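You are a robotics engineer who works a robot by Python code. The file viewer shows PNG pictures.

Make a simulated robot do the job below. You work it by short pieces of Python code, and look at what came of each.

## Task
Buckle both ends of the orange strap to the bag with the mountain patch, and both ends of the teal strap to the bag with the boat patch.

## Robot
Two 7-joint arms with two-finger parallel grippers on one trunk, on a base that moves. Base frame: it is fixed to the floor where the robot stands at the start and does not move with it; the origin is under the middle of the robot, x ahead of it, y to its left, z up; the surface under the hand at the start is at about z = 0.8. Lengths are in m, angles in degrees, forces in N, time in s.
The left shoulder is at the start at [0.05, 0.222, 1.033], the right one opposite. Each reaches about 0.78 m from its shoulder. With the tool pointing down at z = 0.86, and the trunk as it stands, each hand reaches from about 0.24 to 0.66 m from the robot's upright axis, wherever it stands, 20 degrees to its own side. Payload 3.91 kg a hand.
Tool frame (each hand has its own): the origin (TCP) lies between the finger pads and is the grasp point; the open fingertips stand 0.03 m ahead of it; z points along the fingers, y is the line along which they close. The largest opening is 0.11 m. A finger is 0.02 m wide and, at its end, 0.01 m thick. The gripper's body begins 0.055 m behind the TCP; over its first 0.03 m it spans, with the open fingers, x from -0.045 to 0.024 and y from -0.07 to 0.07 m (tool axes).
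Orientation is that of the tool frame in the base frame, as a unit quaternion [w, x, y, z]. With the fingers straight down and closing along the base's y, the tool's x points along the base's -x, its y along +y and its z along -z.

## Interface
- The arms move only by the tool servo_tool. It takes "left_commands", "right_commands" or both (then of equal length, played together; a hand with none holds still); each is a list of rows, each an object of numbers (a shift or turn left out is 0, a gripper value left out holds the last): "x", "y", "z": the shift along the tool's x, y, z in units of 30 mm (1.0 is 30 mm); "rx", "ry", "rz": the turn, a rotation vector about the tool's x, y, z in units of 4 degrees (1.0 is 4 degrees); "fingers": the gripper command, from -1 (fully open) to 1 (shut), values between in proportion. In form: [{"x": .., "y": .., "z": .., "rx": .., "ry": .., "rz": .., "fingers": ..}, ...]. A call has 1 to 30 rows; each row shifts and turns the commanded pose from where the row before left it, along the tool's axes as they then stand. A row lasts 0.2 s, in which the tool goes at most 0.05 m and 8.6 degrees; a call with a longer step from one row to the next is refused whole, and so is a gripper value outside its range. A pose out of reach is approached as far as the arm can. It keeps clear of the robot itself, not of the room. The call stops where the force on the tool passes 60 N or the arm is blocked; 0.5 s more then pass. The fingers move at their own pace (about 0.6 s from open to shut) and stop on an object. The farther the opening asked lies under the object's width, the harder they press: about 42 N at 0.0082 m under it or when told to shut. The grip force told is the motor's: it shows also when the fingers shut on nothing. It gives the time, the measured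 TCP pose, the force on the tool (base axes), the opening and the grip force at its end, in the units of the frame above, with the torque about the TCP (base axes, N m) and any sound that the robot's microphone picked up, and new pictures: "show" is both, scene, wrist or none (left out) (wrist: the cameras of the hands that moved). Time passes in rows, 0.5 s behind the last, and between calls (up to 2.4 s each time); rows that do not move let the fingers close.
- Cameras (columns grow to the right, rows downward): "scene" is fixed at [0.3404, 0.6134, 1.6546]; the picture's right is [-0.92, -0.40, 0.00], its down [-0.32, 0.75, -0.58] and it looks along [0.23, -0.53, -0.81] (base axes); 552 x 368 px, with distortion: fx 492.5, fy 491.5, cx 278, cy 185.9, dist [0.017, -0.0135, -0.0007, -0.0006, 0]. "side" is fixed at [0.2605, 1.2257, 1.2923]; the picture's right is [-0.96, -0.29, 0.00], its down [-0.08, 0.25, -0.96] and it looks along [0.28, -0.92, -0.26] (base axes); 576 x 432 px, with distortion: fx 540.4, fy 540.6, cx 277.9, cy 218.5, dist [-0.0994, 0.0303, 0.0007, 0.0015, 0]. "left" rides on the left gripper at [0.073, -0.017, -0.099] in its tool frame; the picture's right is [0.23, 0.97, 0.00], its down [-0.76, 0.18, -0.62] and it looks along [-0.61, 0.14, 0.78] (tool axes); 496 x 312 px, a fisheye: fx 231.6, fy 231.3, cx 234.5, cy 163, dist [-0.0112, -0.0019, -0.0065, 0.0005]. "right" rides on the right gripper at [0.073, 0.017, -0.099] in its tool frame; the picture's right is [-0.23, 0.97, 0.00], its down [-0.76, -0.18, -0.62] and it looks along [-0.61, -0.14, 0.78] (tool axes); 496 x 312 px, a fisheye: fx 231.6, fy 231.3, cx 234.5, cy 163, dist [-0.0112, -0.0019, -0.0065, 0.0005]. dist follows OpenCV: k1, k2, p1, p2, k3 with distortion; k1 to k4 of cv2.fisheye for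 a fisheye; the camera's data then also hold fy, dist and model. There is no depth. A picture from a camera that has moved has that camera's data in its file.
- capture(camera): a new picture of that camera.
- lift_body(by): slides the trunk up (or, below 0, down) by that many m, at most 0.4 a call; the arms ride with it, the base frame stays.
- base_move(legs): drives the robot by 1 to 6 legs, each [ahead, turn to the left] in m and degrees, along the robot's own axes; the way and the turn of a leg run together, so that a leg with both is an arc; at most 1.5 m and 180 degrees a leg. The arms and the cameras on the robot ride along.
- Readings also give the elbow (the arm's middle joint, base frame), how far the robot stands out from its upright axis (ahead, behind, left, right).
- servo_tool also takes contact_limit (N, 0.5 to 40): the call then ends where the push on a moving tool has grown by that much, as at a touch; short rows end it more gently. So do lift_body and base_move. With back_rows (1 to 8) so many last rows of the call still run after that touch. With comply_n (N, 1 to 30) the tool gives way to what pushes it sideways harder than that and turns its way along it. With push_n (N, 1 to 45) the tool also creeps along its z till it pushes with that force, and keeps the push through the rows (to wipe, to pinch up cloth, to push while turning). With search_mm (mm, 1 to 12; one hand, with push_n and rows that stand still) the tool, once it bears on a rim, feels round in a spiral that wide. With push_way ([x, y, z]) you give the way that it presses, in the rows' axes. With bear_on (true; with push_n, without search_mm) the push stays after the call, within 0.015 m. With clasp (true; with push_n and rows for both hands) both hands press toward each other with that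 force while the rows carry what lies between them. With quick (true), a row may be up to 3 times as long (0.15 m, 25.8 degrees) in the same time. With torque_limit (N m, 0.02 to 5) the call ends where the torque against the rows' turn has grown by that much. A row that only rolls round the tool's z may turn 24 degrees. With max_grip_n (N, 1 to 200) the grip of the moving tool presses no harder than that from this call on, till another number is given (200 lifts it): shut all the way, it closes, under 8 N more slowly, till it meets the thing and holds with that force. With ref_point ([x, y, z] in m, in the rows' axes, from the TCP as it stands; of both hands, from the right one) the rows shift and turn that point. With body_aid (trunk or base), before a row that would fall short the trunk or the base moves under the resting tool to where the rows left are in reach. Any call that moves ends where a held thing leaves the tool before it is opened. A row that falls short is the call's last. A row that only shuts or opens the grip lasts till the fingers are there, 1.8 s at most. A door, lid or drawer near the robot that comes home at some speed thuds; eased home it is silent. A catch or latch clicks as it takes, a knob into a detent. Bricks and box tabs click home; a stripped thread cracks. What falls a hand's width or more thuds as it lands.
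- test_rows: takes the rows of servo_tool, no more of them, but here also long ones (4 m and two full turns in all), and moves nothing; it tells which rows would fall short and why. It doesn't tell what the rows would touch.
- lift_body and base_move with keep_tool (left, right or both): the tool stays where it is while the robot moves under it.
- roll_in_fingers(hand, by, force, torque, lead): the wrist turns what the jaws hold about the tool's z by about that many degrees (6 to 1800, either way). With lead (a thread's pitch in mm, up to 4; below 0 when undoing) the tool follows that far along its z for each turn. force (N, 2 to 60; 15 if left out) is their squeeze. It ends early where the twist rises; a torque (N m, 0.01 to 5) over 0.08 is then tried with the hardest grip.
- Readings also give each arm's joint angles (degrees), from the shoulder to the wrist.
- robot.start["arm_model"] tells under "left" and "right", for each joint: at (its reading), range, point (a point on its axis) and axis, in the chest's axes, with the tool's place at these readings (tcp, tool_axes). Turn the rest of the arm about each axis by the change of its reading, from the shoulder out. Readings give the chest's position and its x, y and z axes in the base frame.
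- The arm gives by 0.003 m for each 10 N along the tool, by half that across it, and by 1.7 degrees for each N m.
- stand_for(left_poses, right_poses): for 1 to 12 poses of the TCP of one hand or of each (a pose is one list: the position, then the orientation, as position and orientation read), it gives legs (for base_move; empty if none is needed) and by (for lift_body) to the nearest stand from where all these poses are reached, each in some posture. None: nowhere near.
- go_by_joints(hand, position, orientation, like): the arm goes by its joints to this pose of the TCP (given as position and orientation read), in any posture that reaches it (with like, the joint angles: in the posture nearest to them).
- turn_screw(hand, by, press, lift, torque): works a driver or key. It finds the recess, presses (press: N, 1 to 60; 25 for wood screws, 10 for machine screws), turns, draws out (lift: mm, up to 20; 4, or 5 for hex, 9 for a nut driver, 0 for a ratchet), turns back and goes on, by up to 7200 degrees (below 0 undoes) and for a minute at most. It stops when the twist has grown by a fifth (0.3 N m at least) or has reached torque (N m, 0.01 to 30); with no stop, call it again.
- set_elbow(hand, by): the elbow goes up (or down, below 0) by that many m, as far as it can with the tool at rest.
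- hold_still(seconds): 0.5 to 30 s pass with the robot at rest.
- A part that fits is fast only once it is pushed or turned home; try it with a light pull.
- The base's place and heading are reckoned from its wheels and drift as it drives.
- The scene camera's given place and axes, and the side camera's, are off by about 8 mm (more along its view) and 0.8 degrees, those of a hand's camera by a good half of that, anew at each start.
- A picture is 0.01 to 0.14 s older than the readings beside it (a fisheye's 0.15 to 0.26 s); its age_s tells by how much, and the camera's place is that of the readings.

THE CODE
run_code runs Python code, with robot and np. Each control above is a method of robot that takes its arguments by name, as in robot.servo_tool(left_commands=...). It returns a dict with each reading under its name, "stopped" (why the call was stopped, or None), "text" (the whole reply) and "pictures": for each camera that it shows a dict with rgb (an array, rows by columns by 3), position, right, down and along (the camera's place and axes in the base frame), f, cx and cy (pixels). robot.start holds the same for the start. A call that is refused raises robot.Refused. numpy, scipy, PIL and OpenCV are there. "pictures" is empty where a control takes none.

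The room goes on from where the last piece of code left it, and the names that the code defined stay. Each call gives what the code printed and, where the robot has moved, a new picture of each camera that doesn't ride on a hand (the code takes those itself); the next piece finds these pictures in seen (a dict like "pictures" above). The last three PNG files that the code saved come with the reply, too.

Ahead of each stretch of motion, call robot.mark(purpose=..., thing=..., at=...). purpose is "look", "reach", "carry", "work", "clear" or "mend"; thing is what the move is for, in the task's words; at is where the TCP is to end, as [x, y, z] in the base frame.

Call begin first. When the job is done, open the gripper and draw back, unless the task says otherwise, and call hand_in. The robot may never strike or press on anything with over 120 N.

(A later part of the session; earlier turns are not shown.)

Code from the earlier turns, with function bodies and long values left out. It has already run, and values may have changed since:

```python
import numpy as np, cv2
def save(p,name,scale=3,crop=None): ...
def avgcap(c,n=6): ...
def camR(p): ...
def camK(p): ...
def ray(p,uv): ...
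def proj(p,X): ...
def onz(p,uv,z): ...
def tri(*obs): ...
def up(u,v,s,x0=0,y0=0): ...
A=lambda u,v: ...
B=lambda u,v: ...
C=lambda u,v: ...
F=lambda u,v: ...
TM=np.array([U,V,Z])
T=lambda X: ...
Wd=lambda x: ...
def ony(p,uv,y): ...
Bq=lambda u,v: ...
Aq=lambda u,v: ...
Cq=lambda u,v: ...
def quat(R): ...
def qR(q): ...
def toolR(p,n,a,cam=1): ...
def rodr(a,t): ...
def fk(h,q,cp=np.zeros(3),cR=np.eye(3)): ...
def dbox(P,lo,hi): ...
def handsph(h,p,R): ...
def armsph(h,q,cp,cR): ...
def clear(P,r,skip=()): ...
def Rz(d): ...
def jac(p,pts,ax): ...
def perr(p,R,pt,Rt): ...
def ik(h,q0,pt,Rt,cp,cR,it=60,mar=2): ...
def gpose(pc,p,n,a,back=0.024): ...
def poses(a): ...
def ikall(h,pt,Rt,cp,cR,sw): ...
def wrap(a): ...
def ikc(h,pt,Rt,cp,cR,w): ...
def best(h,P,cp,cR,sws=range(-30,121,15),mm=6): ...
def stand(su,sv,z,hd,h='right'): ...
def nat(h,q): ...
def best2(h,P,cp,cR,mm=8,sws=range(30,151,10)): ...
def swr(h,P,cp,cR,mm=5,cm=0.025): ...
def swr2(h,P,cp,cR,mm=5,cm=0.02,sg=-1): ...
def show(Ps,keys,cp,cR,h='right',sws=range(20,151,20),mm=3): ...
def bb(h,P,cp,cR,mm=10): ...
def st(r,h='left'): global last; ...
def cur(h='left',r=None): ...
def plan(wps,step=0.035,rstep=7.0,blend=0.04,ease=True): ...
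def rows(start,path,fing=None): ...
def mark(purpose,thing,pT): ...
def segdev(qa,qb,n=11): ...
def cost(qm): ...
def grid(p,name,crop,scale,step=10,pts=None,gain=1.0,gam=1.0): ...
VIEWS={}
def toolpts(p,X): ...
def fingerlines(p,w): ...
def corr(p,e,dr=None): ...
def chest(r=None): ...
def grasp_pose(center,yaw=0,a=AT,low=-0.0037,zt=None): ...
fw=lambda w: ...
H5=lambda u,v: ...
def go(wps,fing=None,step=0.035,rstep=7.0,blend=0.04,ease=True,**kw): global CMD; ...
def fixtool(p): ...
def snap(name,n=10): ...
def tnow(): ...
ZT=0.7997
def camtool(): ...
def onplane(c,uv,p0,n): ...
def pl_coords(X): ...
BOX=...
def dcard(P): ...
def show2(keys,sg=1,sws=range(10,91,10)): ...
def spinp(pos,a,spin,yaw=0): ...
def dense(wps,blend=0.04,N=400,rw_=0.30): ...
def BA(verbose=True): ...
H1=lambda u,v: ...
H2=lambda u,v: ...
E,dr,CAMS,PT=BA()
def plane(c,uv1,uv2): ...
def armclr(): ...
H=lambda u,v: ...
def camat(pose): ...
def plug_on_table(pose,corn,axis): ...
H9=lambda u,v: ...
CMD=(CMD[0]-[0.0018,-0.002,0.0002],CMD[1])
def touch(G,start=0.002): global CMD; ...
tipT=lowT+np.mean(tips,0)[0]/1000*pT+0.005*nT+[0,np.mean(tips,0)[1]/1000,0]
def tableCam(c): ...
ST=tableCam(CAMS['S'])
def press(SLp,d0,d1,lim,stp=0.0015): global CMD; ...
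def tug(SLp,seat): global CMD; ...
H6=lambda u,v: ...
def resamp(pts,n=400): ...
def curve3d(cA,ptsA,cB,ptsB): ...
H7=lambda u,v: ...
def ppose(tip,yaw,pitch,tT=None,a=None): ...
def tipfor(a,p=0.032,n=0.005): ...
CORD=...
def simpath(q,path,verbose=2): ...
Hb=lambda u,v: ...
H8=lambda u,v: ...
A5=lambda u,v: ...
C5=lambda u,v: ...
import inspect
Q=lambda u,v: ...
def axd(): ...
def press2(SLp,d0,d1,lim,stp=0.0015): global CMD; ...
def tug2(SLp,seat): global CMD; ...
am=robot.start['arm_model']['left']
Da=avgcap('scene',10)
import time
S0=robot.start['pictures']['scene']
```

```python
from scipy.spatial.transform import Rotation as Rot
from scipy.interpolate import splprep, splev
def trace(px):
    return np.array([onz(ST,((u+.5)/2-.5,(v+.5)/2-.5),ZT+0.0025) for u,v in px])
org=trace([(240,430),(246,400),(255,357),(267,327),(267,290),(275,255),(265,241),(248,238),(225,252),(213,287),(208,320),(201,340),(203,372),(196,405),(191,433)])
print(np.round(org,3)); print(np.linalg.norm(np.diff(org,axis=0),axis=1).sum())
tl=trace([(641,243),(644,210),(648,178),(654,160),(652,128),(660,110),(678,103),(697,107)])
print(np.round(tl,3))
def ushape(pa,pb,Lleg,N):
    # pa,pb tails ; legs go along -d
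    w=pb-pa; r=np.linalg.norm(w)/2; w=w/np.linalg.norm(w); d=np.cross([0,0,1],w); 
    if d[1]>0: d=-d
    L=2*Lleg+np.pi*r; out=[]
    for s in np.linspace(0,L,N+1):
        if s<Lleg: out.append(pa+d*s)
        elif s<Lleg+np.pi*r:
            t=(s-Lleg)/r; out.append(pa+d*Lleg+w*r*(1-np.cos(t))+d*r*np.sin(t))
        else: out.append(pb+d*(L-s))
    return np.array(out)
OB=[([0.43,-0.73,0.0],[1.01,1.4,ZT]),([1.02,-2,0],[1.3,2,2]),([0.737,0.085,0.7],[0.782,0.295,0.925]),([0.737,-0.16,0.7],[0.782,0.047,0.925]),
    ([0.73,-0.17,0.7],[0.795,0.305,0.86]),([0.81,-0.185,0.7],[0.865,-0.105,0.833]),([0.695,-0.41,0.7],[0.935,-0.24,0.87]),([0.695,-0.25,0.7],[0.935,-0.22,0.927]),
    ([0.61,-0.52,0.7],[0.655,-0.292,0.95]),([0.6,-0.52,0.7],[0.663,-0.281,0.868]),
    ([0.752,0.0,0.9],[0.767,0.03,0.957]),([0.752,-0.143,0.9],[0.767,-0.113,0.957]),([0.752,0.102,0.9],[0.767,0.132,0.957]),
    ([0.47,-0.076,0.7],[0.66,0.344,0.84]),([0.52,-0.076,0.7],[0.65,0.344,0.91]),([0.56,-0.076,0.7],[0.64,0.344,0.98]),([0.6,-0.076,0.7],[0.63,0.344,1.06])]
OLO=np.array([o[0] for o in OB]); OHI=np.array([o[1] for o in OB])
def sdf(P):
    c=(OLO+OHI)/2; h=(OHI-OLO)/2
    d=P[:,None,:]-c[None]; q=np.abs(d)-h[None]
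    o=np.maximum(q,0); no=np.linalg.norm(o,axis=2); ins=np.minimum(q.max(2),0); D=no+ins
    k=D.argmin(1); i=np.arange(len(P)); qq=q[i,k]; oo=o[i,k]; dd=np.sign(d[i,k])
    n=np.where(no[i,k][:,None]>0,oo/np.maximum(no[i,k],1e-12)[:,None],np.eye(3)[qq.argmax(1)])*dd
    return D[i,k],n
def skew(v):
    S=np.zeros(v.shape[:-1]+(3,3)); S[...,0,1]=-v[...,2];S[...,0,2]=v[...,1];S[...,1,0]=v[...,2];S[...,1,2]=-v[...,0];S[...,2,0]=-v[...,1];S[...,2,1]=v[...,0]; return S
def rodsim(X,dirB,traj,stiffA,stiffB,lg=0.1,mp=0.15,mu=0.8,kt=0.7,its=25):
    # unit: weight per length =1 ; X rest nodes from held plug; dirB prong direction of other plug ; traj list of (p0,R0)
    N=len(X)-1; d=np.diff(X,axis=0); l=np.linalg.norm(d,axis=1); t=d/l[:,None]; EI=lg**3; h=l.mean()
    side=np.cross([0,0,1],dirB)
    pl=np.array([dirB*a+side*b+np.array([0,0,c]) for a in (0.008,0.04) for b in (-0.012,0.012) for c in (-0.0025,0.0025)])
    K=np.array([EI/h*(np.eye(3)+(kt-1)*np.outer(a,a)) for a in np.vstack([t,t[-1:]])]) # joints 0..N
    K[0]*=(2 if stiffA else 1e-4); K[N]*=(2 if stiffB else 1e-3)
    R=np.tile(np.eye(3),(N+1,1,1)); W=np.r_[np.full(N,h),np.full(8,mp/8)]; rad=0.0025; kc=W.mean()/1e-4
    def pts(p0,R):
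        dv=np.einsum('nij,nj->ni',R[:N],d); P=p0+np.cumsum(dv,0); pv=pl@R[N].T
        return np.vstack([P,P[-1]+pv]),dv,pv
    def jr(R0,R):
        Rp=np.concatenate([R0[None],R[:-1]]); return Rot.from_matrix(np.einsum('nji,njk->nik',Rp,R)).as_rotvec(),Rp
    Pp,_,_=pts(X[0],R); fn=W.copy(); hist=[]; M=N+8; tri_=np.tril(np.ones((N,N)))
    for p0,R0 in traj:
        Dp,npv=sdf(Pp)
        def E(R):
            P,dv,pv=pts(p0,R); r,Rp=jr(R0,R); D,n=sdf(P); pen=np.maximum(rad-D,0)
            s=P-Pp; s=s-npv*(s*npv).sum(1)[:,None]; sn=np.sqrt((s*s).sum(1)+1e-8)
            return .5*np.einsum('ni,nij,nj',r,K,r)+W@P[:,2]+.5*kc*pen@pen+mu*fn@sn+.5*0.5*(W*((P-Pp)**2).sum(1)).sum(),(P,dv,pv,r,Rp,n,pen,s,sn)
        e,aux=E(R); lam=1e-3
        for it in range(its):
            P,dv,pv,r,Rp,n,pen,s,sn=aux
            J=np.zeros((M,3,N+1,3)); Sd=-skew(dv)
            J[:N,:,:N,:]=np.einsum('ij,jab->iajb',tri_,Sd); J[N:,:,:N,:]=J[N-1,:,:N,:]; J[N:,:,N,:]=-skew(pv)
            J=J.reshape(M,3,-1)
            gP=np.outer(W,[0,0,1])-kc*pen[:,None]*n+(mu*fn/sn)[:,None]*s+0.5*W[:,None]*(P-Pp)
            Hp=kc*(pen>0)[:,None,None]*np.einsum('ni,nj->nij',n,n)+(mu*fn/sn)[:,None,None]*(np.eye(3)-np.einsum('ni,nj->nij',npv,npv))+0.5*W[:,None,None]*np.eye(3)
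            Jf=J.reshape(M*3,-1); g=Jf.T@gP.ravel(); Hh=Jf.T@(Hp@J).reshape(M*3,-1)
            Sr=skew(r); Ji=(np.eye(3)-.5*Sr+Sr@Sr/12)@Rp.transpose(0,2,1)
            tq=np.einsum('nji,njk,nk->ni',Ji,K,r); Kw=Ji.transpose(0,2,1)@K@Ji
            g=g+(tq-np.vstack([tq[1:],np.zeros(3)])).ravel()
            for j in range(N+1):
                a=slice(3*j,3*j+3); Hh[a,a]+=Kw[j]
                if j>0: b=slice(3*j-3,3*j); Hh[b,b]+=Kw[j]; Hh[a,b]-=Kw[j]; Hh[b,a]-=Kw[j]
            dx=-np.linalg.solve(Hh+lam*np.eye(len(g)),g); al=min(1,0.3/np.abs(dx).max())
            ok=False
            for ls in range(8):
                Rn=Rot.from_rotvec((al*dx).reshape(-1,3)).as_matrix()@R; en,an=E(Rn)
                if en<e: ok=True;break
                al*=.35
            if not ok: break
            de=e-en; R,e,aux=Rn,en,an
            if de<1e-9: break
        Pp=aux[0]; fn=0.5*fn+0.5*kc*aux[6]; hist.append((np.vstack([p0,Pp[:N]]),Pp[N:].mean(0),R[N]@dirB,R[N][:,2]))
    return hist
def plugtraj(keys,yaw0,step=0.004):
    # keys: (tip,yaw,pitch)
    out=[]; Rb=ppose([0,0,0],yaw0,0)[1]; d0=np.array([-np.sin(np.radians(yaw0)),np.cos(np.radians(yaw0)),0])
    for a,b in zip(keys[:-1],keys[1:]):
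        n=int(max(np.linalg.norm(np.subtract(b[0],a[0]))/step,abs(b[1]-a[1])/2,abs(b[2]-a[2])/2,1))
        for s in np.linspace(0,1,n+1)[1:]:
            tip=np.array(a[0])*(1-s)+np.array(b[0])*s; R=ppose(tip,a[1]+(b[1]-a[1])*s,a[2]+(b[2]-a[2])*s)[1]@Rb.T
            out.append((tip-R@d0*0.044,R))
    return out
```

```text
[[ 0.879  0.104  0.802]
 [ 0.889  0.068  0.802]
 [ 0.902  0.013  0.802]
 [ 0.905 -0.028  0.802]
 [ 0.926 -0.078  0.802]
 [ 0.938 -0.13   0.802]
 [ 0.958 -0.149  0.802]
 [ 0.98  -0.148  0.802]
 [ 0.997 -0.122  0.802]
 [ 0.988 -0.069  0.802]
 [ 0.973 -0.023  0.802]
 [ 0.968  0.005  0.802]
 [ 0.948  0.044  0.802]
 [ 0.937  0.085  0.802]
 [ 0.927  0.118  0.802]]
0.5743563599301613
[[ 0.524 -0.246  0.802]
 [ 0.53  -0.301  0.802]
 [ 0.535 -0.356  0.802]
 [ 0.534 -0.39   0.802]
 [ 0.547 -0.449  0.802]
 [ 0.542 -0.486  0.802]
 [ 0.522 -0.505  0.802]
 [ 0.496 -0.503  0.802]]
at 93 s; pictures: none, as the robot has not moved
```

```python
from PIL import Image, ImageDraw
def drawrod(hs,name,box,extra=None):
    u0,u1,v0,v1=box; s=900; Wd_=int((v1-v0)*s); H1=int((u1-u0)*s); H2=int(0.32*s)
    im=Image.new('RGB',(Wd_,H1+H2),'white'); dr=ImageDraw.Draw(im)
    f=lambda p:((v1-p[1])*s,(u1-p[0])*s); g=lambda p:((v1-p[1])*s,H1+(1.1-p[2])*s)
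    for lo,hi in OB:
        a=f(hi);b=f(lo); dr.rectangle([a[0],a[1],b[0],b[1]],outline='gray')
    for lo,hi in OB[2:]:
        a=g(hi);b=g([0,lo[1],ZT]); dr.rectangle([a[0],a[1],b[0],b[1]],outline='lightgray')
    cols=['red','blue','green','purple','orange','black','brown','cyan']
    for k,(P,c,dr_,nz) in enumerate(hs):
        col=cols[k%8]
        dr.line([f(p) for p in P],fill=col,width=2); dr.line([g(p) for p in P],fill=col,width=2)
        dr.line([f(P[-1]),f(P[-1]+dr_*0.044)],fill=col,width=8); dr.line([g(P[-1]),g(P[-1]+dr_*0.044)],fill=col,width=8)
    if extra is not None:
        dr.line([f(p) for p in extra],fill='gray',width=4); dr.line([g(p) for p in extra],fill='gray',width=4)
    im.save(name)
Xo=ushape(np.array([0.879,0.104,ZT+0.004]),np.array([0.927,0.118,ZT+0.004]),0.25,26)
yaw0=16; d0=np.array([-np.sin(np.radians(yaw0)),np.cos(np.radians(yaw0)),0])
tip0=Xo[0]+0.044*d0
keys=[(tip0,16,0),(tip0+[0,0,0.02],16,0),([0.86,0.16,0.885],0,20),([0.835,0.19,0.94],-30,52),([0.78,0.24,0.99],-75,80),([0.7582,0.2613,0.98],-90,90),([0.7582,0.2613,0.94],-90,90)]
tr=plugtraj(keys,16)
res=[]
t0=time.time()
for lg,mp in [(0.05,0.2),(0.08,0.2),(0.12,0.2),(0.08,1.0),(0.12,1.0),(0.16,1.0)]:
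    h=rodsim(Xo,d0,tr,True,False,lg=lg,mp=mp,its=12)
    res.append(h[-1]); print(lg,mp,h[-1][1],np.degrees(np.arctan2(h[-1][2][1],h[-1][2][0]))-90,time.time()-t0)
drawrod(res,'a.png',(0.65,1.05,-0.25,0.4),CORD)
```

```text
0.05 0.2 [0.9205 0.1418 0.8044] 17.23366514199934 1.1795508861541748
0.08 0.2 [0.9305 0.1459 0.8044] 51.04796929385029 2.2952845096588135
0.12 0.2 [0.9333 0.1653 0.8044] -268.13347895342224 3.3643109798431396
0.08 1.0 [0.9208 0.1419 0.8041] 18.080028025761322 4.501981258392334
0.12 1.0 [0.9206 0.142  0.8042] 17.52272407534676 5.591736793518066
0.16 1.0 [0.9199 0.1416 0.8041] 14.705213572051179 6.621307611465454
at 93 s; pictures: a.png
```

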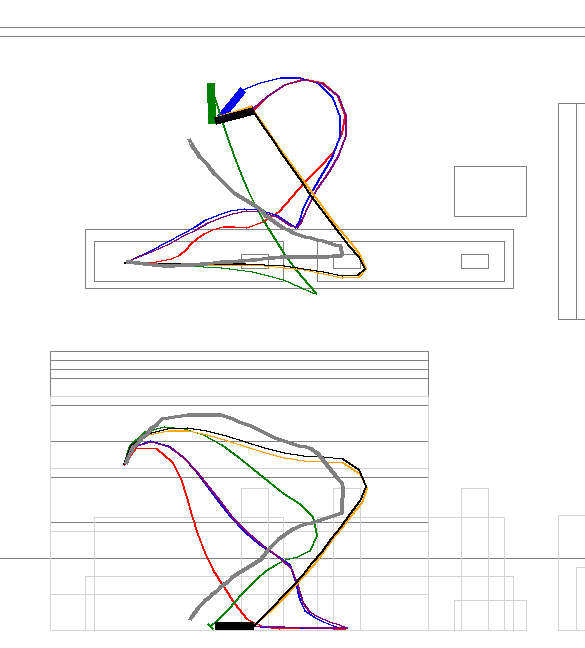

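```python
res=[]
for lg,mp,mu in [(0.12,0.1,0.8),(0.14,0.1,0.8),(0.14,0.2,0.8),(0.16,0.2,0.8),(0.16,0.4,0.8),(0.2,0.4,0.8),(0.2,0.8,0.8),(0.14,0.3,0.5)]:
    h=rodsim(Xo,d0,tr,True,False,lg=lg,mp=mp,mu=mu,its=40)
    res.append(h[-1]); print(lg,mp,mu,h[-1][0][-1],h[-1][1],(np.degrees(np.arctan2(h[-1][2][1],h[-1][2][0]))+90)%360-180)
drawrod(res,'a.png',(0.65,1.05,-0.25,0.4),CORD)
```

```text
0.12 0.1 0.8 [0.962  0.1743 0.8042] [0.9388 0.1681 0.8045] 105.01768620331325
0.14 0.1 0.8 [0.9439 0.1644 0.8043] [0.9205 0.1699 0.8045] 76.8055744877285
0.14 0.2 0.8 [0.946  0.152  0.8042] [0.9238 0.1613 0.8044] 67.24285744667122
0.16 0.2 0.8 [0.9159 0.1412 0.8045] [0.9088 0.1641 0.8045] 17.208604261300252
0.16 0.4 0.8 [0.9194 0.1217 0.8044] [0.9163 0.1455 0.8043] 7.467284936096746
0.2 0.4 0.8 [0.8027 0.1344 0.8384] [0.8119 0.128  0.8172] -124.60198100698457
0.2 0.8 0.8 [0.8651 0.1393 0.8048] [0.889  0.1415 0.8044] -84.77944263123749
0.14 0.3 0.5 [0.9434 0.1564 0.8043] [0.9208 0.1643 0.8044] 70.67821339873933
at 93 s; pictures: a.png
```

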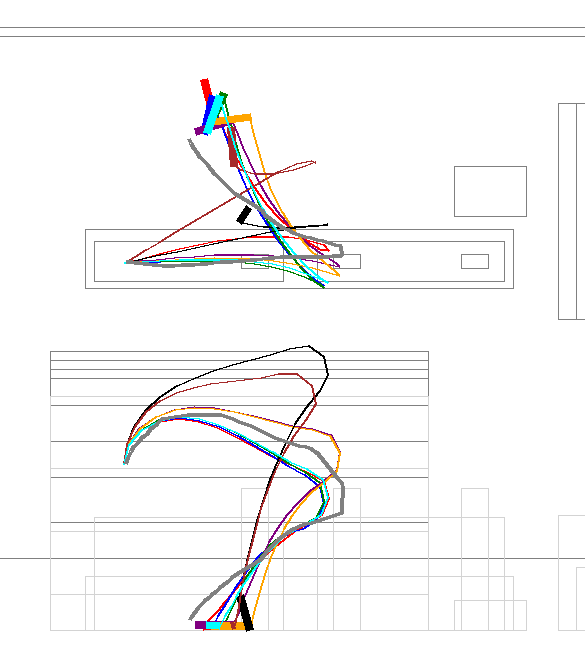

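```python
ya=3; dT=np.array([-np.sin(np.radians(ya)),np.cos(np.radians(ya)),0])
tailF=np.array([0.5216,-0.2261,ZT+0.004])-0.017*dT; tailN=np.array([0.4716,-0.2286,ZT+0.004])-0.017*dT
XF=ushape(tailF,tailN,0.24,26); XN=ushape(tailN,tailF,0.24,26)
def keysfor(first,sock):
    tip0=(tailF if first=='F' else tailN)+0.044*dT
    k=[(tip0,ya,0),(tip0+[0,0,0.02],ya,0),(tip0+[0.01,0.0,0.06],0,8),([0.58,-0.195,0.92],-35,30),([0.665,-0.18,0.975],-68,60)]
    if sock=='B2': k+=[([0.735,-0.145,0.995],-88,85),([0.7581,-0.1274,0.98],-90,90),([0.7581,-0.1274,0.938],-90,90)]
    else: k+=[([0.75,-0.12,1.0],-88,85),([0.7594,-0.02,0.995],-90,90),([0.7594,0.015,0.975],-90,90),([0.7594,0.015,0.938],-90,90)]
    return k
PS=[(0.13,0.1,0.8),(0.145,0.2,0.8),(0.16,0.3,0.8),(0.145,0.4,0.6)]
def rep(h):
    P,c,d_,nz=h[-1]
    return 'c %s yaw %.0f pitch %.0f nz %.2f minu %.3f'%(np.round(c,3),(np.degrees(np.arctan2(d_[1],d_[0]))+90)%360-180,np.degrees(np.arcsin(-d_[2])),nz[2],min(x[1][0] for x in h))
ims=[]
for first in 'NF':
    for sock in ['B1','B2']:
        for stiffA in [True,False]:
            print(first,sock,'held stiff' if stiffA else 'held free'); res=[]
            for lg,mp,mu in PS:
                h=rodsim(XN if first=='N' else XF,dT,plugtraj(keysfor(first,sock),ya),stiffA,not stiffA,lg=lg,mp=mp,mu=mu,its=30)
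                print('   ',rep(h)); res.append(h[-1])
            drawrod(res,'t.png',(0.4,0.9,-0.5,0.1)); ims.append(Image.open('t.png').copy())
w_,h_=ims[0].size
for nm,ii in [('a.png',ims[:4]),('b.png',ims[4:])]:
    im=Image.new('RGB',(w_*4,h_))
    for k,x in enumerate(ii): im.paste(x,(k*w_,0))
    im.save(nm)
```

```text
N B1 held stiff
    c [ 0.542 -0.186  0.804] yaw 95 pitch -1 nz 1.00 minu 0.521
    c [ 0.55  -0.182  0.804] yaw 117 pitch -0 nz 1.00 minu 0.521
    c [ 0.563 -0.183  0.804] yaw 127 pitch 0 nz 1.00 minu 0.521
    c [ 0.543 -0.193  0.804] yaw 98 pitch -0 nz 1.00 minu 0.521
N B1 held free
    c [ 0.541 -0.094  0.815] yaw 43 pitch -12 nz -0.63 minu 0.520
    c [ 0.525 -0.095  0.813] yaw 49 pitch -0 nz -0.58 minu 0.520
    c [ 0.544 -0.101  0.807] yaw 43 pitch 5 nz -0.98 minu 0.521
    c [ 0.539 -0.111  0.804] yaw 45 pitch 2 nz -1.00 minu 0.520
N B2 held stiff
    c [ 0.541 -0.185  0.805] yaw 101 pitch -0 nz 1.00 minu 0.521
    c [ 0.532 -0.198  0.804] yaw 64 pitch -0 nz 1.00 minu 0.521
    c [ 0.545 -0.205  0.804] yaw 83 pitch 0 nz 1.00 minu 0.521
    c [ 0.53  -0.203  0.804] yaw 52 pitch -0 nz 1.00 minu 0.521
N B2 held free
    c [ 0.544 -0.093  0.815] yaw 22 pitch -11 nz -0.36 minu 0.520
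    c [ 0.532 -0.093  0.815] yaw 29 pitch -8 nz -0.32 minu 0.520
    c [ 0.538 -0.1    0.81 ] yaw 29 pitch 6 nz -0.86 minu 0.521
    c [ 0.538 -0.117  0.804] yaw 27 pitch 2 nz -1.00 minu 0.520
F B1 held stiff
    c [ 0.469 -0.178  0.804] yaw -144 pitch -0 nz 1.00 minu 0.454
    c [ 0.491 -0.18   0.804] yaw 55 pitch -0 nz 1.00 minu 0.464
    c [ 0.544 -0.158  0.804] yaw 135 pitch 0 nz 1.00 minu 0.470
    c [ 0.48  -0.202  0.804] yaw 37 pitch -0 nz 1.00 minu 0.469
F B1 held free
    c [ 0.405 -0.175  0.793] yaw 104 pitch 9 nz 0.99 minu 0.388
    c [ 0.406 -0.179  0.788] yaw 104 pitch 16 nz 0.96 minu 0.402
    c [ 0.406 -0.168  0.79 ] yaw 102 pitch 15 nz 0.97 minu 0.406
    c [ 0.407 -0.194  0.779] yaw 109 pitch 29 nz 0.87 minu 0.403
F B2 held stiff
    c [ 0.455 -0.186  0.804] yaw -91 pitch -1 nz 1.00 minu 0.454
    c [ 0.467 -0.199  0.804] yaw -41 pitch -0 nz 1.00 minu 0.464
    c [ 0.517 -0.188  0.804] yaw 117 pitch 0 nz 1.00 minu 0.470
    c [ 0.47  -0.213  0.804] yaw -6 pitch -0 nz 1.00 minu 0.469
F B2 held free
    c [ 0.39  -0.161  0.795] yaw 76 pitch 7 nz 0.73 minu 0.390
    c [ 0.407 -0.153  0.783] yaw 66 pitch 23 nz 0.33 minu 0.406
    c [ 0.408 -0.157  0.779] yaw 68 pitch 28 nz 0.33 minu 0.408
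    c [ 0.407 -0.17   0.773] yaw 70 pitch 36 nz 0.29 minu 0.407
at 93 s; pictures: t.png
```

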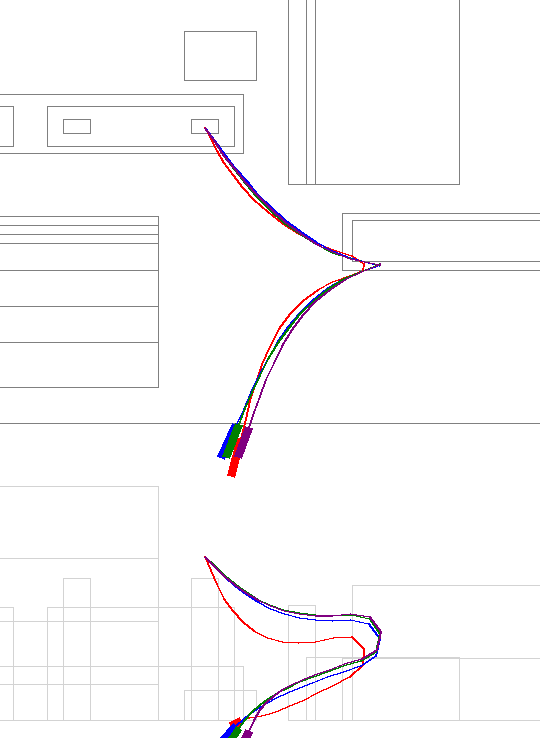

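```python
im=Image.new('RGB',(w_*2,h_))
for k,x in enumerate([ims[0],ims[2]]): im.paste(x,(k*w_,0))
im.save('p1.png')
im=Image.new('RGB',(w_*2,h_))
for k,x in enumerate([ims[1],ims[3]]): im.paste(x,(k*w_,0))
im.save('p2.png')
```

```text
at 93 s; pictures: p1.png, p2.png
```

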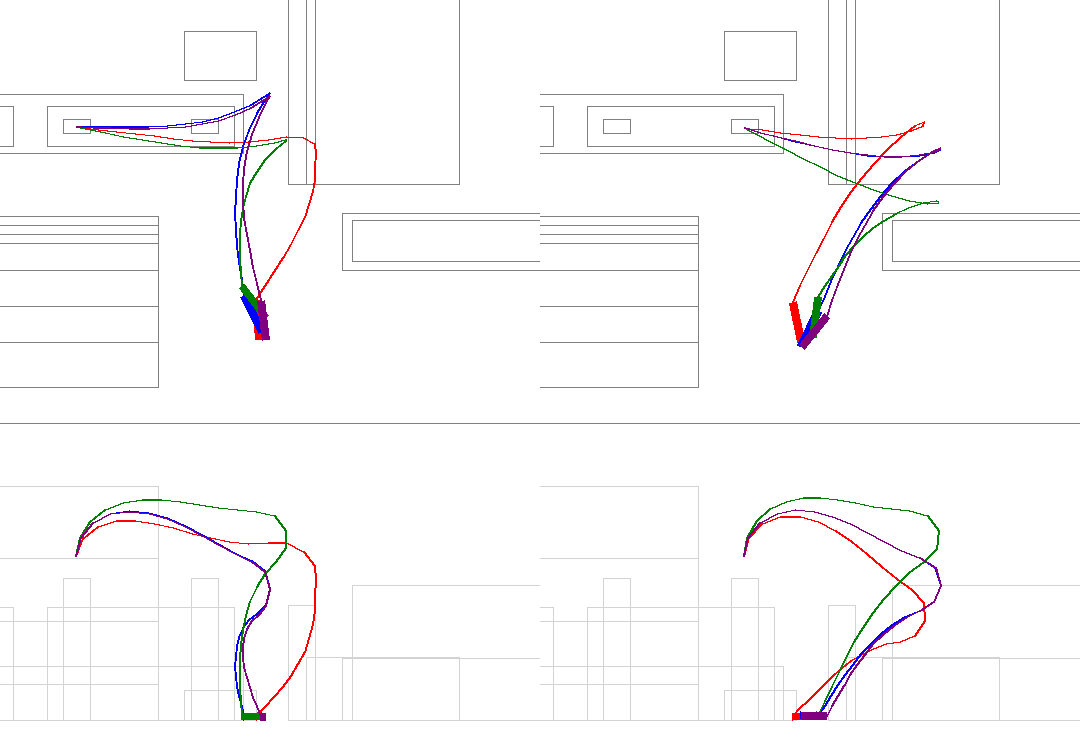

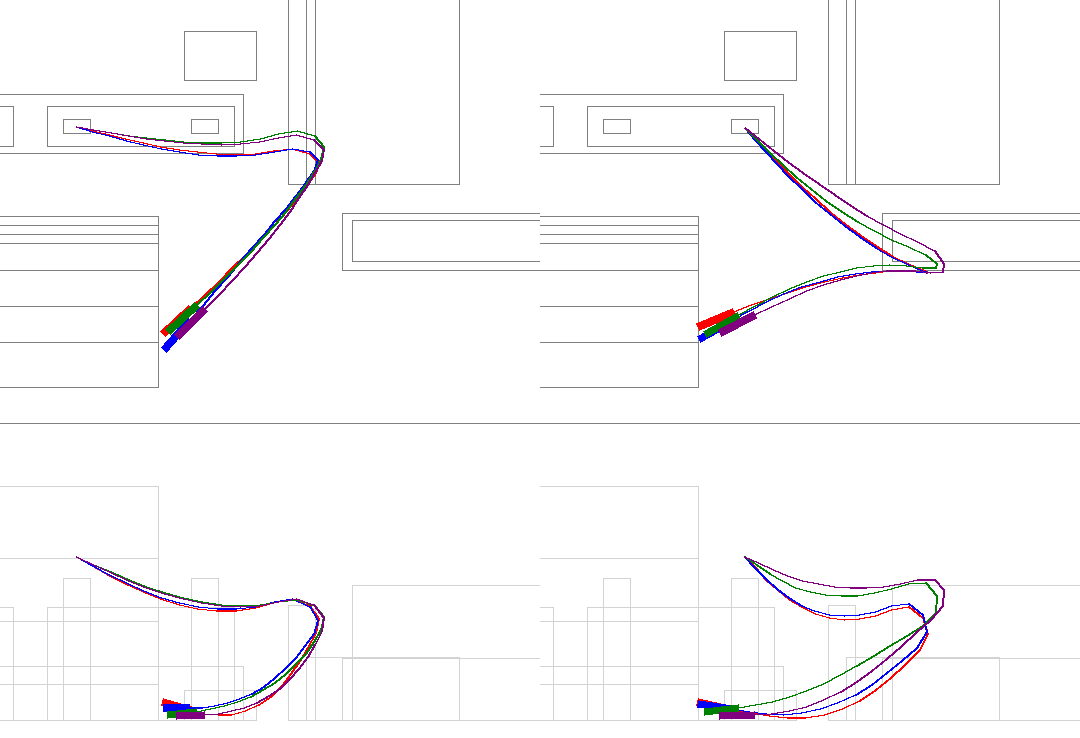

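```python
cp,cR=chest()
def best(pose,sg,skip=('table',),sws=range(-10,111,5)):
    out=[]
    for w in sws:
        try: sols=ikc('left',pose[0],pose[1],cp,cR,w)
        except Exception as e: continue
        for q,m in sols:
            if np.sign(q[5])==sg and m>3:
                P_,r_=armsph('left',q,cp,cR); c=clear(P_,r_,skip=skip)
                out.append((w,q,m,c))
    return out
print(ikc('left',*CMD,cp,cR,50))
print(clear(*armsph('left',last['left_joint angles'],cp,cR)))
```

```text
[(array([  37.0724,  114.2311,  -76.1039,   84.3427,  126.8794,  -92.3331,
       -164.8625]), np.float64(7.137506678961216)), (array([ 37.0724, 114.2311, -76.1039,  84.3427, -53.1206,  92.3331,
        15.1375]), np.float64(22.66688721078509))]
(np.float64(0.08153663168035867), 'M2')
at 93 s; pictures: none, as the robot has not moved
```

```python
def summ(pose,lab):
    for sg in (-1,1):
        b=best(pose,sg,skip=('table','wall'))
        b=[x for x in b if x[3][0]>0.005]
        if not b: print(lab,sg,'-'); continue
        x=max(b,key=lambda x:min(x[2],25)+min(x[3][0],0.04)*500)
        print(lab,sg,'sw',b[0][0],b[-1][0],'best',x[0],np.round(x[1]),'m %.0f'%x[2],'c %.3f %s'%x[3])
summ(grasp_pose(PT['Tn'],3,50,-0.004),'Tn')
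for yaw in [-90,-60,-30,0,30,60,90,120]:
    for a in [50,15]:
        summ(grasp_pose(np.array([0.54,-0.195,ZT+0.005]),yaw,a,-0.004),'yaw %d a %d'%(yaw,a))
for s in ['B1','B2']:
    for yaw in [-90,90]:
        summ(ppose(PT[s],yaw,90),s+' %d'%yaw)
```

```text
Tn -1 sw 50 100 best 75 [  74.   13. -122.   91.  109.  -91.   43.] m 24 c 0.034 bag3
Tn 1 sw 50 100 best 75 [  74.   13. -122.   91.  -71.   91. -137.] m 24 c 0.034 bag3
yaw -90 a 50 -1 sw 80 80 best 80 [  71.    3. -144.  125.   52. -111.   17.] m 3 c 0.068 card
yaw -90 a 50 1 sw 80 80 best 80 [  71.    3. -144.  125. -128.  111. -163.] m 3 c 0.069 card
yaw -90 a 15 -1 sw 65 80 best 70 [  83.   38. -138.  138.   40.  -77.  -12.] m 6 c 0.037 card
yaw -90 a 15 1 sw 70 80 best 70 [  83.   38. -138.  138. -140.   77.  168.] m 4 c 0.037 card
yaw -60 a 50 -1 sw 60 85 best 75 [  75.    7. -135.  114.   73. -103.   24.] m 12 c 0.066 bag3
yaw -60 a 50 1 sw 60 85 best 75 [  75.    7. -135.  114. -107.  103. -156.] m 12 c 0.065 bag3
yaw -60 a 15 -1 sw 60 85 best 70 [  84.   37. -135.  134.   52.  -76.   11.] m 10 c 0.053 card
yaw -60 a 15 1 sw 60 70 best 65 [  88.   34. -139.  134. -127.   72. -166.] m 6 c 0.053 card
yaw -30 a 50 -1 sw 55 90 best 70 [  78.   13. -130.  104.   91.  -96.   29.] m 17 c 0.045 stand3
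yaw -30 a 50 1 sw 55 90 best 70 [  78.   13. -130.  104.  -89.   96. -151.] m 17 c 0.045 stand3
yaw -30 a 15 -1 sw 60 90 best 75 [  80.   42. -127.  130.   61.  -77.   30.] m 14 c 0.039 card
yaw -30 a 15 1 sw 60 90 best 70 [  85.   39. -132.  130. -117.   73. -148.] m 14 c 0.040 card
yaw 0 a 50 -1 -
yaw 0 a 50 1 -
yaw 0 a 15 -1 sw 60 90 best 70 [  85.   44. -130.  127.   70.  -68.   51.] m 17 c 0.041 bag3
yaw 0 a 15 1 sw 60 90 best 70 [  85.   44. -130.  127. -110.   68. -129.] m 17 c 0.041 bag3
yaw 30 a 50 -1 -
yaw 30 a 50 1 -
yaw 30 a 15 -1 sw 60 85 best 75 [  78.   52. -122.  126.   73.  -67.   70.] m 18 c 0.029 bag3
yaw 30 a 15 1 sw 60 85 best 75 [  78.   52. -122.  126. -107.   67. -110.] m 18 c 0.029 bag3
yaw 60 a 50 -1 -
yaw 60 a 50 1 -
yaw 60 a 15 -1 sw 60 80 best 70 [  83.   56. -128.  127.   74.  -57.   95.] m 17 c 0.025 card
yaw 60 a 15 1 sw 60 80 best 70 [  83.   56. -128.  127. -106.   57.  -85.] m 17 c 0.025 card
yaw 90 a 50 -1 -
yaw 90 a 50 1 -
yaw 90 a 15 -1 sw 60 65 best 65 [  88.   60. -136.  130.   69.  -47.  125.] m 11 c 0.013 card
yaw 90 a 15 1 sw 60 65 best 65 [  88.   60. -136.  130. -111.   47.  -55.] m 11 c 0.013 card
yaw 120 a 50 -1 sw 50 75 best 60 [  50.   79. -103.  113.  132.  -36.   70.] m 31 c 0.009 bagB
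yaw 120 a 50 1 sw 50 75 best 60 [  50.   79. -103.  113.  -48.   36. -110.] m 31 c 0.009 bagB
yaw 120 a 15 -1 -
yaw 120 a 15 1 -
B1 -90 -1 sw 25 80 best 55 [  11.  107.  -44.   83.  133.  -97. -152.] m 18 c 0.101 B1
B1 -90 1 sw -10 80 best 30 [-16. 119. -38.  83. -29.  87.  15.] m 28 c 0.100 B1
B1 90 -1 -
B1 90 1 -
B2 -90 -1 sw 35 95 best 60 [ -43.  109.   17.   82.  139.  -93. -136.] m 22 c 0.101 B2
B2 -90 1 sw 5 95 best 40 [-39. 121.  -2.  82. -26.  86.  33.] m 26 c 0.100 B2
B2 90 -1 -
B2 90 1 -
at 93 s; pictures: none, as the robot has not moved
```

```python
CORD_O=CORD; CORD=None
BOX['M2']=([0.738,0.102,0.92],[0.756,0.132,1.005]); BOX['M1']=([0.738,0.245,0.92],[0.756,0.275,1.005]); BOX['orange']=([0.70,0.03,0.92],[0.80,0.27,1.04])
G1=grasp_pose(PT['Tn'],3,50,-0.004)
print(G1[0], ppose(tailN+0.044*dT,3,0)[0])
tipN=G1[0]+G1[1]@tipT; print(tipN)
for w in [60,70,80]:
    q=[x for x in ikc('left',*G1,cp,cR,w) if x[0][5]<0][0][0]
    wps=[G1,ppose(tipN+[0,0,0.02],3,0),ppose(tipN+[0.02,0.003,0.06],-3,8),ppose([0.57,-0.195,0.92],-35,30),ppose([0.665,-0.18,0.975],-68,60),ppose([0.735,-0.145,0.985],-88,85),ppose([0.7581,-0.1274,0.972],-90,90),ppose([0.7581,-0.1274,0.937],-90,90)]
    print('swivel',w); out=simpath(q,plan(wps,step=0.02,rstep=5),4)
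```

```text
[ 0.4726 -0.2491  0.8276] [ 0.4732 -0.2507  0.8256]
[ 0.4697 -0.2001  0.8057]
swivel 60
0 [ 0.473 -0.249  0.838] [  84.    7. -134.   93.  120.  -81.   39.] err 0.0000 hand 0.047 table arm 0.054 bag3 cord 1.000 elb [ 0.64  -0.262  1.16 ]
4 [ 0.499 -0.239  0.906] [  99.   15. -131.  114.  113.  -78.   39.] err 0.0000 hand 0.056 bag3 arm 0.100 bag3 cord 1.000 elb [ 0.67  -0.233  1.238]
8 [ 0.532 -0.228  0.942] [ 110.   25. -132.  129.  101.  -75.   29.] err 0.0000 hand 0.052 bag3 arm 0.135 bag3 cord 1.000 elb [ 0.694 -0.184  1.285]
12 [ 0.572 -0.214  0.975] [ 121.   44. -135.  140.   91.  -73.    8.] err 0.0000 hand 0.073 bag3 arm 0.140 card cord 1.000 elb [ 0.722 -0.082  1.308]
16 [ 0.62  -0.197  1.005] [ 133.   71. -140.  139.   94.  -77.  -31.] err 0.0000 hand 0.070 card arm 0.116 card cord 1.000 elb [0.72  0.057 1.268]
20 [ 0.671 -0.178  1.028] [ 141.   89. -139.  127.  104.  -87.  -70.] err 0.0000 hand 0.066 card arm 0.090 card cord 1.000 elb [0.695 0.123 1.208]
24 [ 0.729 -0.154  1.034] [ 139.   87. -141.  105.  119.  -95. -103.] err 0.0000 hand 0.120 B2 arm 0.095 card cord 1.000 elb [0.699 0.116 1.214]
28 [ 0.78  -0.128  0.996] [ 125.   77. -146.   82.  132.  -96. -132.] err 0.0000 hand 0.076 wall arm 0.068 wall cord 1.000 elb [0.719 0.074 1.237]
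29 [ 0.78  -0.128  0.986] [ 123.   76. -146.   81.  132.  -95. -133.] err 0.0000 hand 0.076 wall arm 0.068 wall cord 1.000 elb [0.72  0.071 1.236]
swivel 70
0 [ 0.473 -0.249  0.838] [  78.   11. -126.   93.  113.  -88.   42.] err 0.0000 hand 0.047 table arm 0.045 bag3 cord 1.000 elb [ 0.653 -0.242  1.134]
4 [ 0.499 -0.239  0.906] [  92.   20. -123.  114.  107.  -86.   42.] err 0.0000 hand 0.056 bag3 arm 0.101 bag3 cord 1.000 elb [ 0.687 -0.215  1.203]
8 [ 0.532 -0.228  0.942] [ 101.   31. -123.  129.   96.  -85.   31.] err 0.0000 hand 0.052 bag3 arm 0.115 card cord 1.000 elb [ 0.713 -0.166  1.244]
12 [ 0.572 -0.214  0.975] [ 110.   50. -124.  140.   88.  -83.    8.] err 0.0000 hand 0.073 bag3 arm 0.121 card cord 1.000 elb [ 0.736 -0.066  1.266]
16 [ 0.62  -0.197  1.005] [ 119.   75. -124.  139.   92.  -83.  -31.] err 0.0000 hand 0.070 card arm 0.107 card cord 1.000 elb [0.723 0.062 1.24 ]
20 [ 0.671 -0.178  1.028] [ 123.   90. -121.  127.  104.  -87.  -70.] err 0.0000 hand 0.066 card arm 0.090 card cord 1.000 elb [0.695 0.123 1.207]
24 [ 0.729 -0.154  1.034] [ 121.   88. -123.  105.  118.  -96. -103.] err 0.0000 hand 0.120 B2 arm 0.092 card cord 1.000 elb [0.699 0.116 1.21 ]
28 [ 0.78  -0.128  0.996] [ 112.   80. -128.   82.  128.  -99. -129.] err 0.0000 hand 0.076 wall arm 0.067 wall cord 1.000 elb [0.718 0.08  1.219]
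29 [ 0.78  -0.128  0.986] [ 110.   79. -129.   81.  128.  -98. -130.] err 0.0000 hand 0.076 wall arm 0.067 wall cord 1.000 elb [0.719 0.078 1.218]
swivel 80
0 [ 0.473 -0.249  0.838] [  72.   15. -117.   93.  107.  -95.   45.] err 0.0000 hand 0.047 table arm 0.034 bag3 cord 1.000 elb [ 0.66  -0.223  1.107]
4 [ 0.499 -0.239  0.906] [  84.   24. -114.  114.  101.  -95.   44.] err 0.0000 hand 0.056 bag3 arm 0.080 card cord 1.000 elb [ 0.696 -0.196  1.166]
8 [ 0.532 -0.228  0.942] [  92.   35. -113.  129.   92.  -94.   32.] err 0.0000 hand 0.052 bag3 arm 0.091 card cord 1.000 elb [ 0.723 -0.15   1.204]
12 [ 0.572 -0.214  0.975] [  99.   53. -112.  140.   86.  -91.    8.] err 0.0000 hand 0.073 bag3 arm 0.102 card cord 1.000 elb [ 0.742 -0.055  1.228]
16 [ 0.62  -0.197  1.005] [ 105.   77. -109.  139.   90.  -87.  -31.] err 0.0000 hand 0.070 card arm 0.098 card cord 1.000 elb [0.724 0.064 1.221]
20 [ 0.671 -0.178  1.028] [ 108.   90. -106.  127.  104.  -88.  -70.] err 0.0000 hand 0.066 card arm 0.089 card cord 1.000 elb [0.695 0.123 1.206]
24 [ 0.729 -0.154  1.034] [ 106.   88. -107.  105.  118.  -96. -102.] err 0.0000 hand 0.120 B2 arm 0.090 card cord 1.000 elb [0.699 0.117 1.207]
28 [ 0.78  -0.128  0.996] [  99.   81. -113.   82.  125. -102. -128.] err 0.0000 hand 0.076 wall arm 0.067 wall cord 1.000 elb [0.717 0.083 1.207]
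29 [ 0.78  -0.128  0.986] [  98.   80. -113.   81.  125. -100. -129.] err 0.0000 hand 0.076 wall arm 0.067 wall cord 1.000 elb [0.718 0.081 1.206]
at 93 s; pictures: none, as the robot has not moved
```

```python
from scipy.optimize import minimize
qnow=np.array(last['left_joint angles'])
R1=(CMD[0]-CMD[1][:,2]*0.055,CMD[1])
R2=(R1[0]+np.array([0.0,-0.01,0.03]),CMD[1])
out=simpath(qnow,plan([CMD,R1,R2],step=0.02),1)
def qafter(q,path):
    for p,R in path: q,_=ik('left',q,p,R,cp,cR)
    return q
qs=qafter(qnow,plan([CMD,R1,R2],step=0.02)); print(qs)
def seg(qa,qb,n=15,verbose=False):
    P=[];C=[]
    for s in np.linspace(0,1,n):
        q=qa+(qb-qa)*s; p,R,pts,_=fk('left',q,cp,cR); P.append(p)
        P_,r_=armsph('left',q,cp,cR); P_=np.vstack([P_,p+R[:,2]*0.02+R[:,1]*0.025,p+R[:,2]*0.02-R[:,1]*0.025,p-R[:,2]*0.02]); r_=np.r_[r_,0.015,0.015,0.03]
        c=clear(P_,r_); C.append(c[0])
        if verbose: print(np.round(p,3),np.round(R[:,2],2),np.round(q),'%.3f %s'%c,'elb',np.round(pts[3],2))
    P=np.array(P); a,b=P[0],P[-1]; t=np.clip((P-a)@(b-a)/((b-a)@(b-a)),0,1)
    dev=np.linalg.norm(P-(a+t[:,None]*(b-a)),axis=1).max(); sink=min(a[2],b[2])-P[:,2].min()
    return dev,sink,np.linalg.norm(np.diff(P,axis=0),axis=1).sum(),np.array(C)
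HOV=(G1[0]+np.array([0,-0.01,0.10]),G1[1])
qe=[x for x in ikc('left',*HOV,cp,cR,68) if x[0][5]<0][0][0]; print(qe)
print(seg(qs,qe,verbose=True)[:3])
```

```text
0 [0.769 0.117 0.999] [ 48. 113. -80.  83. -58.  98.  18.] err 0.0000 hand 0.002 orange arm 0.091 orange cord 1.000 elb [0.627 0.187 1.273]
1 [0.779 0.117 1.013] [ 48. 112. -77.  81. -59. 101.  18.] err 0.0000 hand 0.019 orange arm 0.085 wall cord 1.000 elb [0.629 0.185 1.272]
2 [0.787 0.115 1.028] [ 48. 112. -74.  79. -59. 104.  18.] err 0.0000 hand 0.035 orange arm 0.077 wall cord 1.000 elb [0.631 0.183 1.272]
3 [0.794 0.114 1.043] [ 48. 111. -70.  77. -60. 108.  18.] err 0.0000 hand 0.052 orange arm 0.070 wall cord 1.000 elb [0.634 0.182 1.271]
4 [0.796 0.109 1.059] [ 48. 111. -67.  76. -60. 111.  19.] err 0.0000 hand 0.063 wall arm 0.067 wall cord 1.000 elb [0.633 0.181 1.272]
5 [0.796 0.107 1.067] [ 48. 112. -66.  77. -60. 112.  20.] err 0.0000 hand 0.063 wall arm 0.067 wall cord 1.000 elb [0.633 0.182 1.273]
[ 47.6593 111.6082 -65.6086  76.5678 -60.16   111.9453  20.2557]
[  90.9019   13.6543 -121.6287  102.5308  122.9986  -92.1514   45.6057]
[0.796 0.107 1.067] [-0.58 -0.   -0.81] [ 48. 112. -66.  77. -60. 112.  20.] -0.004 orange elb [0.63 0.18 1.27]
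[0.81  0.008 1.023] [-0.54 -0.28 -0.79] [ 51. 105. -70.  78. -47.  97.  22.] -0.011 orange elb [0.65 0.17 1.25]
[ 0.816 -0.095  1.006] [-0.49 -0.55 -0.67] [ 54.  98. -74.  80. -34.  83.  24.] 0.035 B2 elb [0.67 0.15 1.22]
[ 0.819 -0.189  1.008] [-0.43 -0.76 -0.49] [ 57.  91. -78.  82. -21.  68.  26.] 0.047 toolbox elb [0.69 0.13 1.2 ]
[ 0.822 -0.271  1.016] [-0.33 -0.89 -0.31] [ 60.  84. -82.  84.  -8.  54.  27.] 0.046 orange elb [0.71 0.1  1.18]
[ 0.821 -0.34   1.02 ] [-0.2  -0.96 -0.19] [ 63.  77. -86.  86.   5.  39.  29.] 0.013 toolbox elb [0.72 0.07 1.17]
[ 0.814 -0.398  1.011] [-0.08 -0.98 -0.17] [ 66.  70. -90.  88.  18.  24.  31.] -0.005 toolbox elb [0.73 0.04 1.16]
[ 0.794 -0.444  0.988] [ 0.01 -0.96 -0.26] [ 69.  63. -94.  90.  31.  10.  33.] -0.019 toolbox elb [ 0.74 -0.    1.15]
[ 0.756 -0.475  0.955] [ 0.02 -0.9  -0.43] [ 72.  56. -98.  91.  45.  -5.  35.] -0.027 toolbox elb [ 0.74 -0.04  1.15]
[ 0.701 -0.486  0.917] [-0.03 -0.77 -0.64] [  75.   49. -102.   93.   58.  -19.   37.] -0.010 bag3 elb [ 0.74 -0.07  1.15]
[ 0.637 -0.474  0.885] [-0.12 -0.56 -0.82] [  79.   42. -106.   95.   71.  -34.   38.] -0.046 bag3 elb [ 0.73 -0.11  1.15]
[ 0.573 -0.437  0.865] [-0.2  -0.25 -0.95] [  82.   35. -110.   97.   84.  -48.   40.] -0.040 bag3 elb [ 0.72 -0.15  1.16]
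[ 0.521 -0.381  0.864] [-0.23  0.11 -0.97] [  85.   28. -114.   99.   97.  -63.   42.] 0.005 bag3 elb [ 0.71 -0.18  1.17]
[ 0.487 -0.317  0.886] [-0.18  0.47 -0.86] [  88.   21. -118.  101.  110.  -78.   44.] 0.044 bag3 elb [ 0.69 -0.21  1.18]
[ 0.473 -0.259  0.928] [-0.04  0.76 -0.64] [  91.   14. -122.  103.  123.  -92.   46.] 0.073 bag3 elb [ 0.67 -0.24  1.2 ]
(np.float64(0.36474445953749035), np.float64(0.06336452541866011), np.float64(1.073865897770428))
at 93 s; pictures: none, as the robot has not moved
```

```python
BOX['orange']=([0.72,0.03,0.92],[0.78,0.27,1.035])
RNG=np.array(am['range']); lo_,hi_=RNG[:,0],RNG[:,1]
R1=(CMD[0]-CMD[1][:,2]*0.045,CMD[1])
R2=ppose([0.775,0.10,1.045],-88,72)
qs=qafter(qnow,plan([CMD,R1,R2],step=0.02)); print(R2[0],qs)
HOV=(G1[0]+np.array([0,-0.012,0.14]),G1[1])
qe=[x for x in ikc('left',*HOV,cp,cR,64) if x[0][5]<0][0][0]; print(qe)
def cost2(qm):
    c=0
    for qa,qb in ((qs,qm),(qm,qe)):
        d,sk,L,C=seg(qa,qb,n=9)
        c+=L+20*max(0,d-0.14)+20*max(0,sk-0.02)+10*np.maximum(0,0.055-C).sum()+0.003*np.linalg.norm(qb-qa)
    c+=0.05*(np.maximum(0,lo_+6-qm).sum()+np.maximum(0,qm-hi_+6).sum())
    return c
t0=time.time(); cands=[]
rng=np.random.default_rng(0)
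for k in range(6):
    x0=(qs+qe)/2+np.array([25,10,0,25,0,0,0])+rng.normal(0,15,7)
    o=minimize(cost2,x0,method='Powell',options=dict(maxfev=700,xtol=0.5,ftol=1e-3))
    cands.append((o.fun,o.x)); print(round(o.fun,3),np.round(o.x),time.time()-t0)
    if time.time()-t0>80: break
```

```text
[0.7807 0.0998 1.0985] [ 51.2339 123.4903 -63.481   91.7594 -59.9851 102.1987  26.9926]
[  98.4831   13.506  -121.9565  105.6616  129.4784  -92.4139   45.018 ]
2.475 [ 74.  77. -85. 138. 109.  -0.  40.] 3.733403205871582
2.75 [ 132.   36. -114.  121.   65.  -27.   37.] 7.009383201599121
2.602 [ 127.   70. -123.  137.  145.   18.   40.] 11.525342464447021
2.48 [ 111.   77. -106.  138.  105.   -6.   40.] 18.388386249542236
2.546 [ 107.   73. -110.  128.  133.    7.   41.] 20.746013164520264
2.444 [100.  72. -94. 138.  72. -27.  39.] 23.41666293144226
at 93 s; pictures: none, as the robot has not moved
```

```python
qm=min(cands,key=lambda c:c[0])[1]
o=minimize(cost2,qm,method='Nelder-Mead',options=dict(maxfev=2500,xatol=0.3,fatol=1e-4,initial_simplex=np.vstack([qm,qm+np.eye(7)*10]))); qm=o.x; print(o.fun,np.round(qm))
print(seg(qs,qm,n=11,verbose=True)[:3]); print(seg(qm,qe,n=11,verbose=True)[:3])
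```

```text
2.3909524182031894 [ 87.  76. -49. 138.  69. -60.  32.]
[0.781 0.1   1.099] [-0.37 -0.01 -0.93] [ 51. 123. -63.  92. -60. 102.  27.] 0.030 orange elb [0.58 0.2  1.31]
[ 0.799 -0.012  1.095] [-0.26 -0.37 -0.89] [ 55. 119. -62.  96. -47.  86.  28.] 0.030 orange elb [0.6  0.2  1.29]
[ 0.802 -0.116  1.13 ] [-0.21 -0.69 -0.69] [ 58. 114. -61. 101. -34.  70.  28.] 0.085 wall elb [0.62 0.2  1.27]
[ 0.795 -0.198  1.188] [-0.17 -0.9  -0.4 ] [ 62. 109. -59. 106. -21.  54.  29.] 0.097 wall elb [0.63 0.19 1.25]
[ 0.785 -0.252  1.253] [-0.11 -0.99 -0.1 ] [ 65. 105. -58. 110.  -8.  37.  29.] 0.114 card elb [0.65 0.18 1.24]
[ 0.778 -0.285  1.309] [-0.02 -0.99  0.14] [ 69. 100. -56. 115.   4.  21.  30.] 0.105 card elb [0.66 0.16 1.23]
[ 0.77  -0.306  1.345] [ 0.1  -0.96  0.26] [ 72.  95. -55. 120.  17.   5.  30.] 0.098 card elb [0.68 0.14 1.22]
[ 0.757 -0.323  1.359] [ 0.21 -0.94  0.26] [ 76.  90. -53. 124.  30. -11.  31.] 0.094 card elb [0.69 0.13 1.21]
[ 0.733 -0.339  1.351] [ 0.27 -0.95  0.15] [ 80.  86. -52. 129.  43. -28.  31.] 0.092 card elb [0.7  0.11 1.21]
[ 0.696 -0.347  1.326] [ 0.27 -0.96 -0.05] [ 83.  81. -50. 133.  56. -44.  32.] 0.091 card elb [0.72 0.09 1.21]
[ 0.649 -0.343  1.29 ] [ 0.22 -0.93 -0.28] [ 87.  76. -49. 138.  69. -60.  32.] 0.093 card elb [0.72 0.06 1.21]
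(np.float64(0.13108815676439736), np.float64(0.003035533818848579), np.float64(0.6773086186455954))
[ 0.649 -0.343  1.29 ] [ 0.22 -0.93 -0.28] [ 87.  76. -49. 138.  69. -60.  32.] 0.093 card elb [0.72 0.06 1.21]
[ 0.63  -0.367  1.239] [ 0.1  -0.87 -0.47] [ 88.  70. -56. 135.  75. -63.  34.] 0.092 card elb [0.73 0.03 1.21]
[ 0.604 -0.383  1.19 ] [-0.02 -0.77 -0.64] [ 89.  64. -63. 132.  81. -66.  35.] 0.092 card elb [ 0.74 -0.    1.21]
[ 0.575 -0.388  1.143] [-0.13 -0.61 -0.78] [ 90.  57. -71. 128.  87. -70.  36.] 0.093 card elb [ 0.74 -0.04  1.21]
[ 0.545 -0.383  1.099] [-0.21 -0.41 -0.89] [ 91.  51. -78. 125.  93. -73.  37.] 0.094 card elb [ 0.74 -0.07  1.21]
[ 0.519 -0.37   1.061] [-0.26 -0.2  -0.95] [ 93.  45. -85. 122.  99. -76.  39.] 0.088 bag3 elb [ 0.74 -0.1   1.22]
[ 0.498 -0.351  1.029] [-0.27  0.03 -0.96] [ 94.  39. -93. 119. 105. -79.  40.] 0.087 bag3 elb [ 0.73 -0.13  1.22]
[ 0.483 -0.328  1.004] [-0.24  0.26 -0.94] [  95.   32. -100.  115.  111.  -83.   41.] 0.094 bag3 elb [ 0.72 -0.16  1.22]
[ 0.474 -0.304  0.986] [-0.18  0.46 -0.87] [  96.   26. -107.  112.  117.  -86.   43.] 0.095 bag3 elb [ 0.7  -0.19  1.23]
[ 0.471 -0.281  0.974] [-0.11  0.63 -0.77] [  97.   20. -115.  109.  123.  -89.   44.] 0.090 bag3 elb [ 0.68 -0.22  1.23]
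[ 0.473 -0.261  0.968] [-0.04  0.76 -0.64] [  98.   14. -122.  106.  129.  -92.   45.] 0.087 bag3 elb [ 0.66 -0.24  1.24]
(np.float64(0.08671992350716941), np.float64(0.0), np.float64(0.43197285764645243))
at 93 s; pictures: none, as the robot has not moved
```

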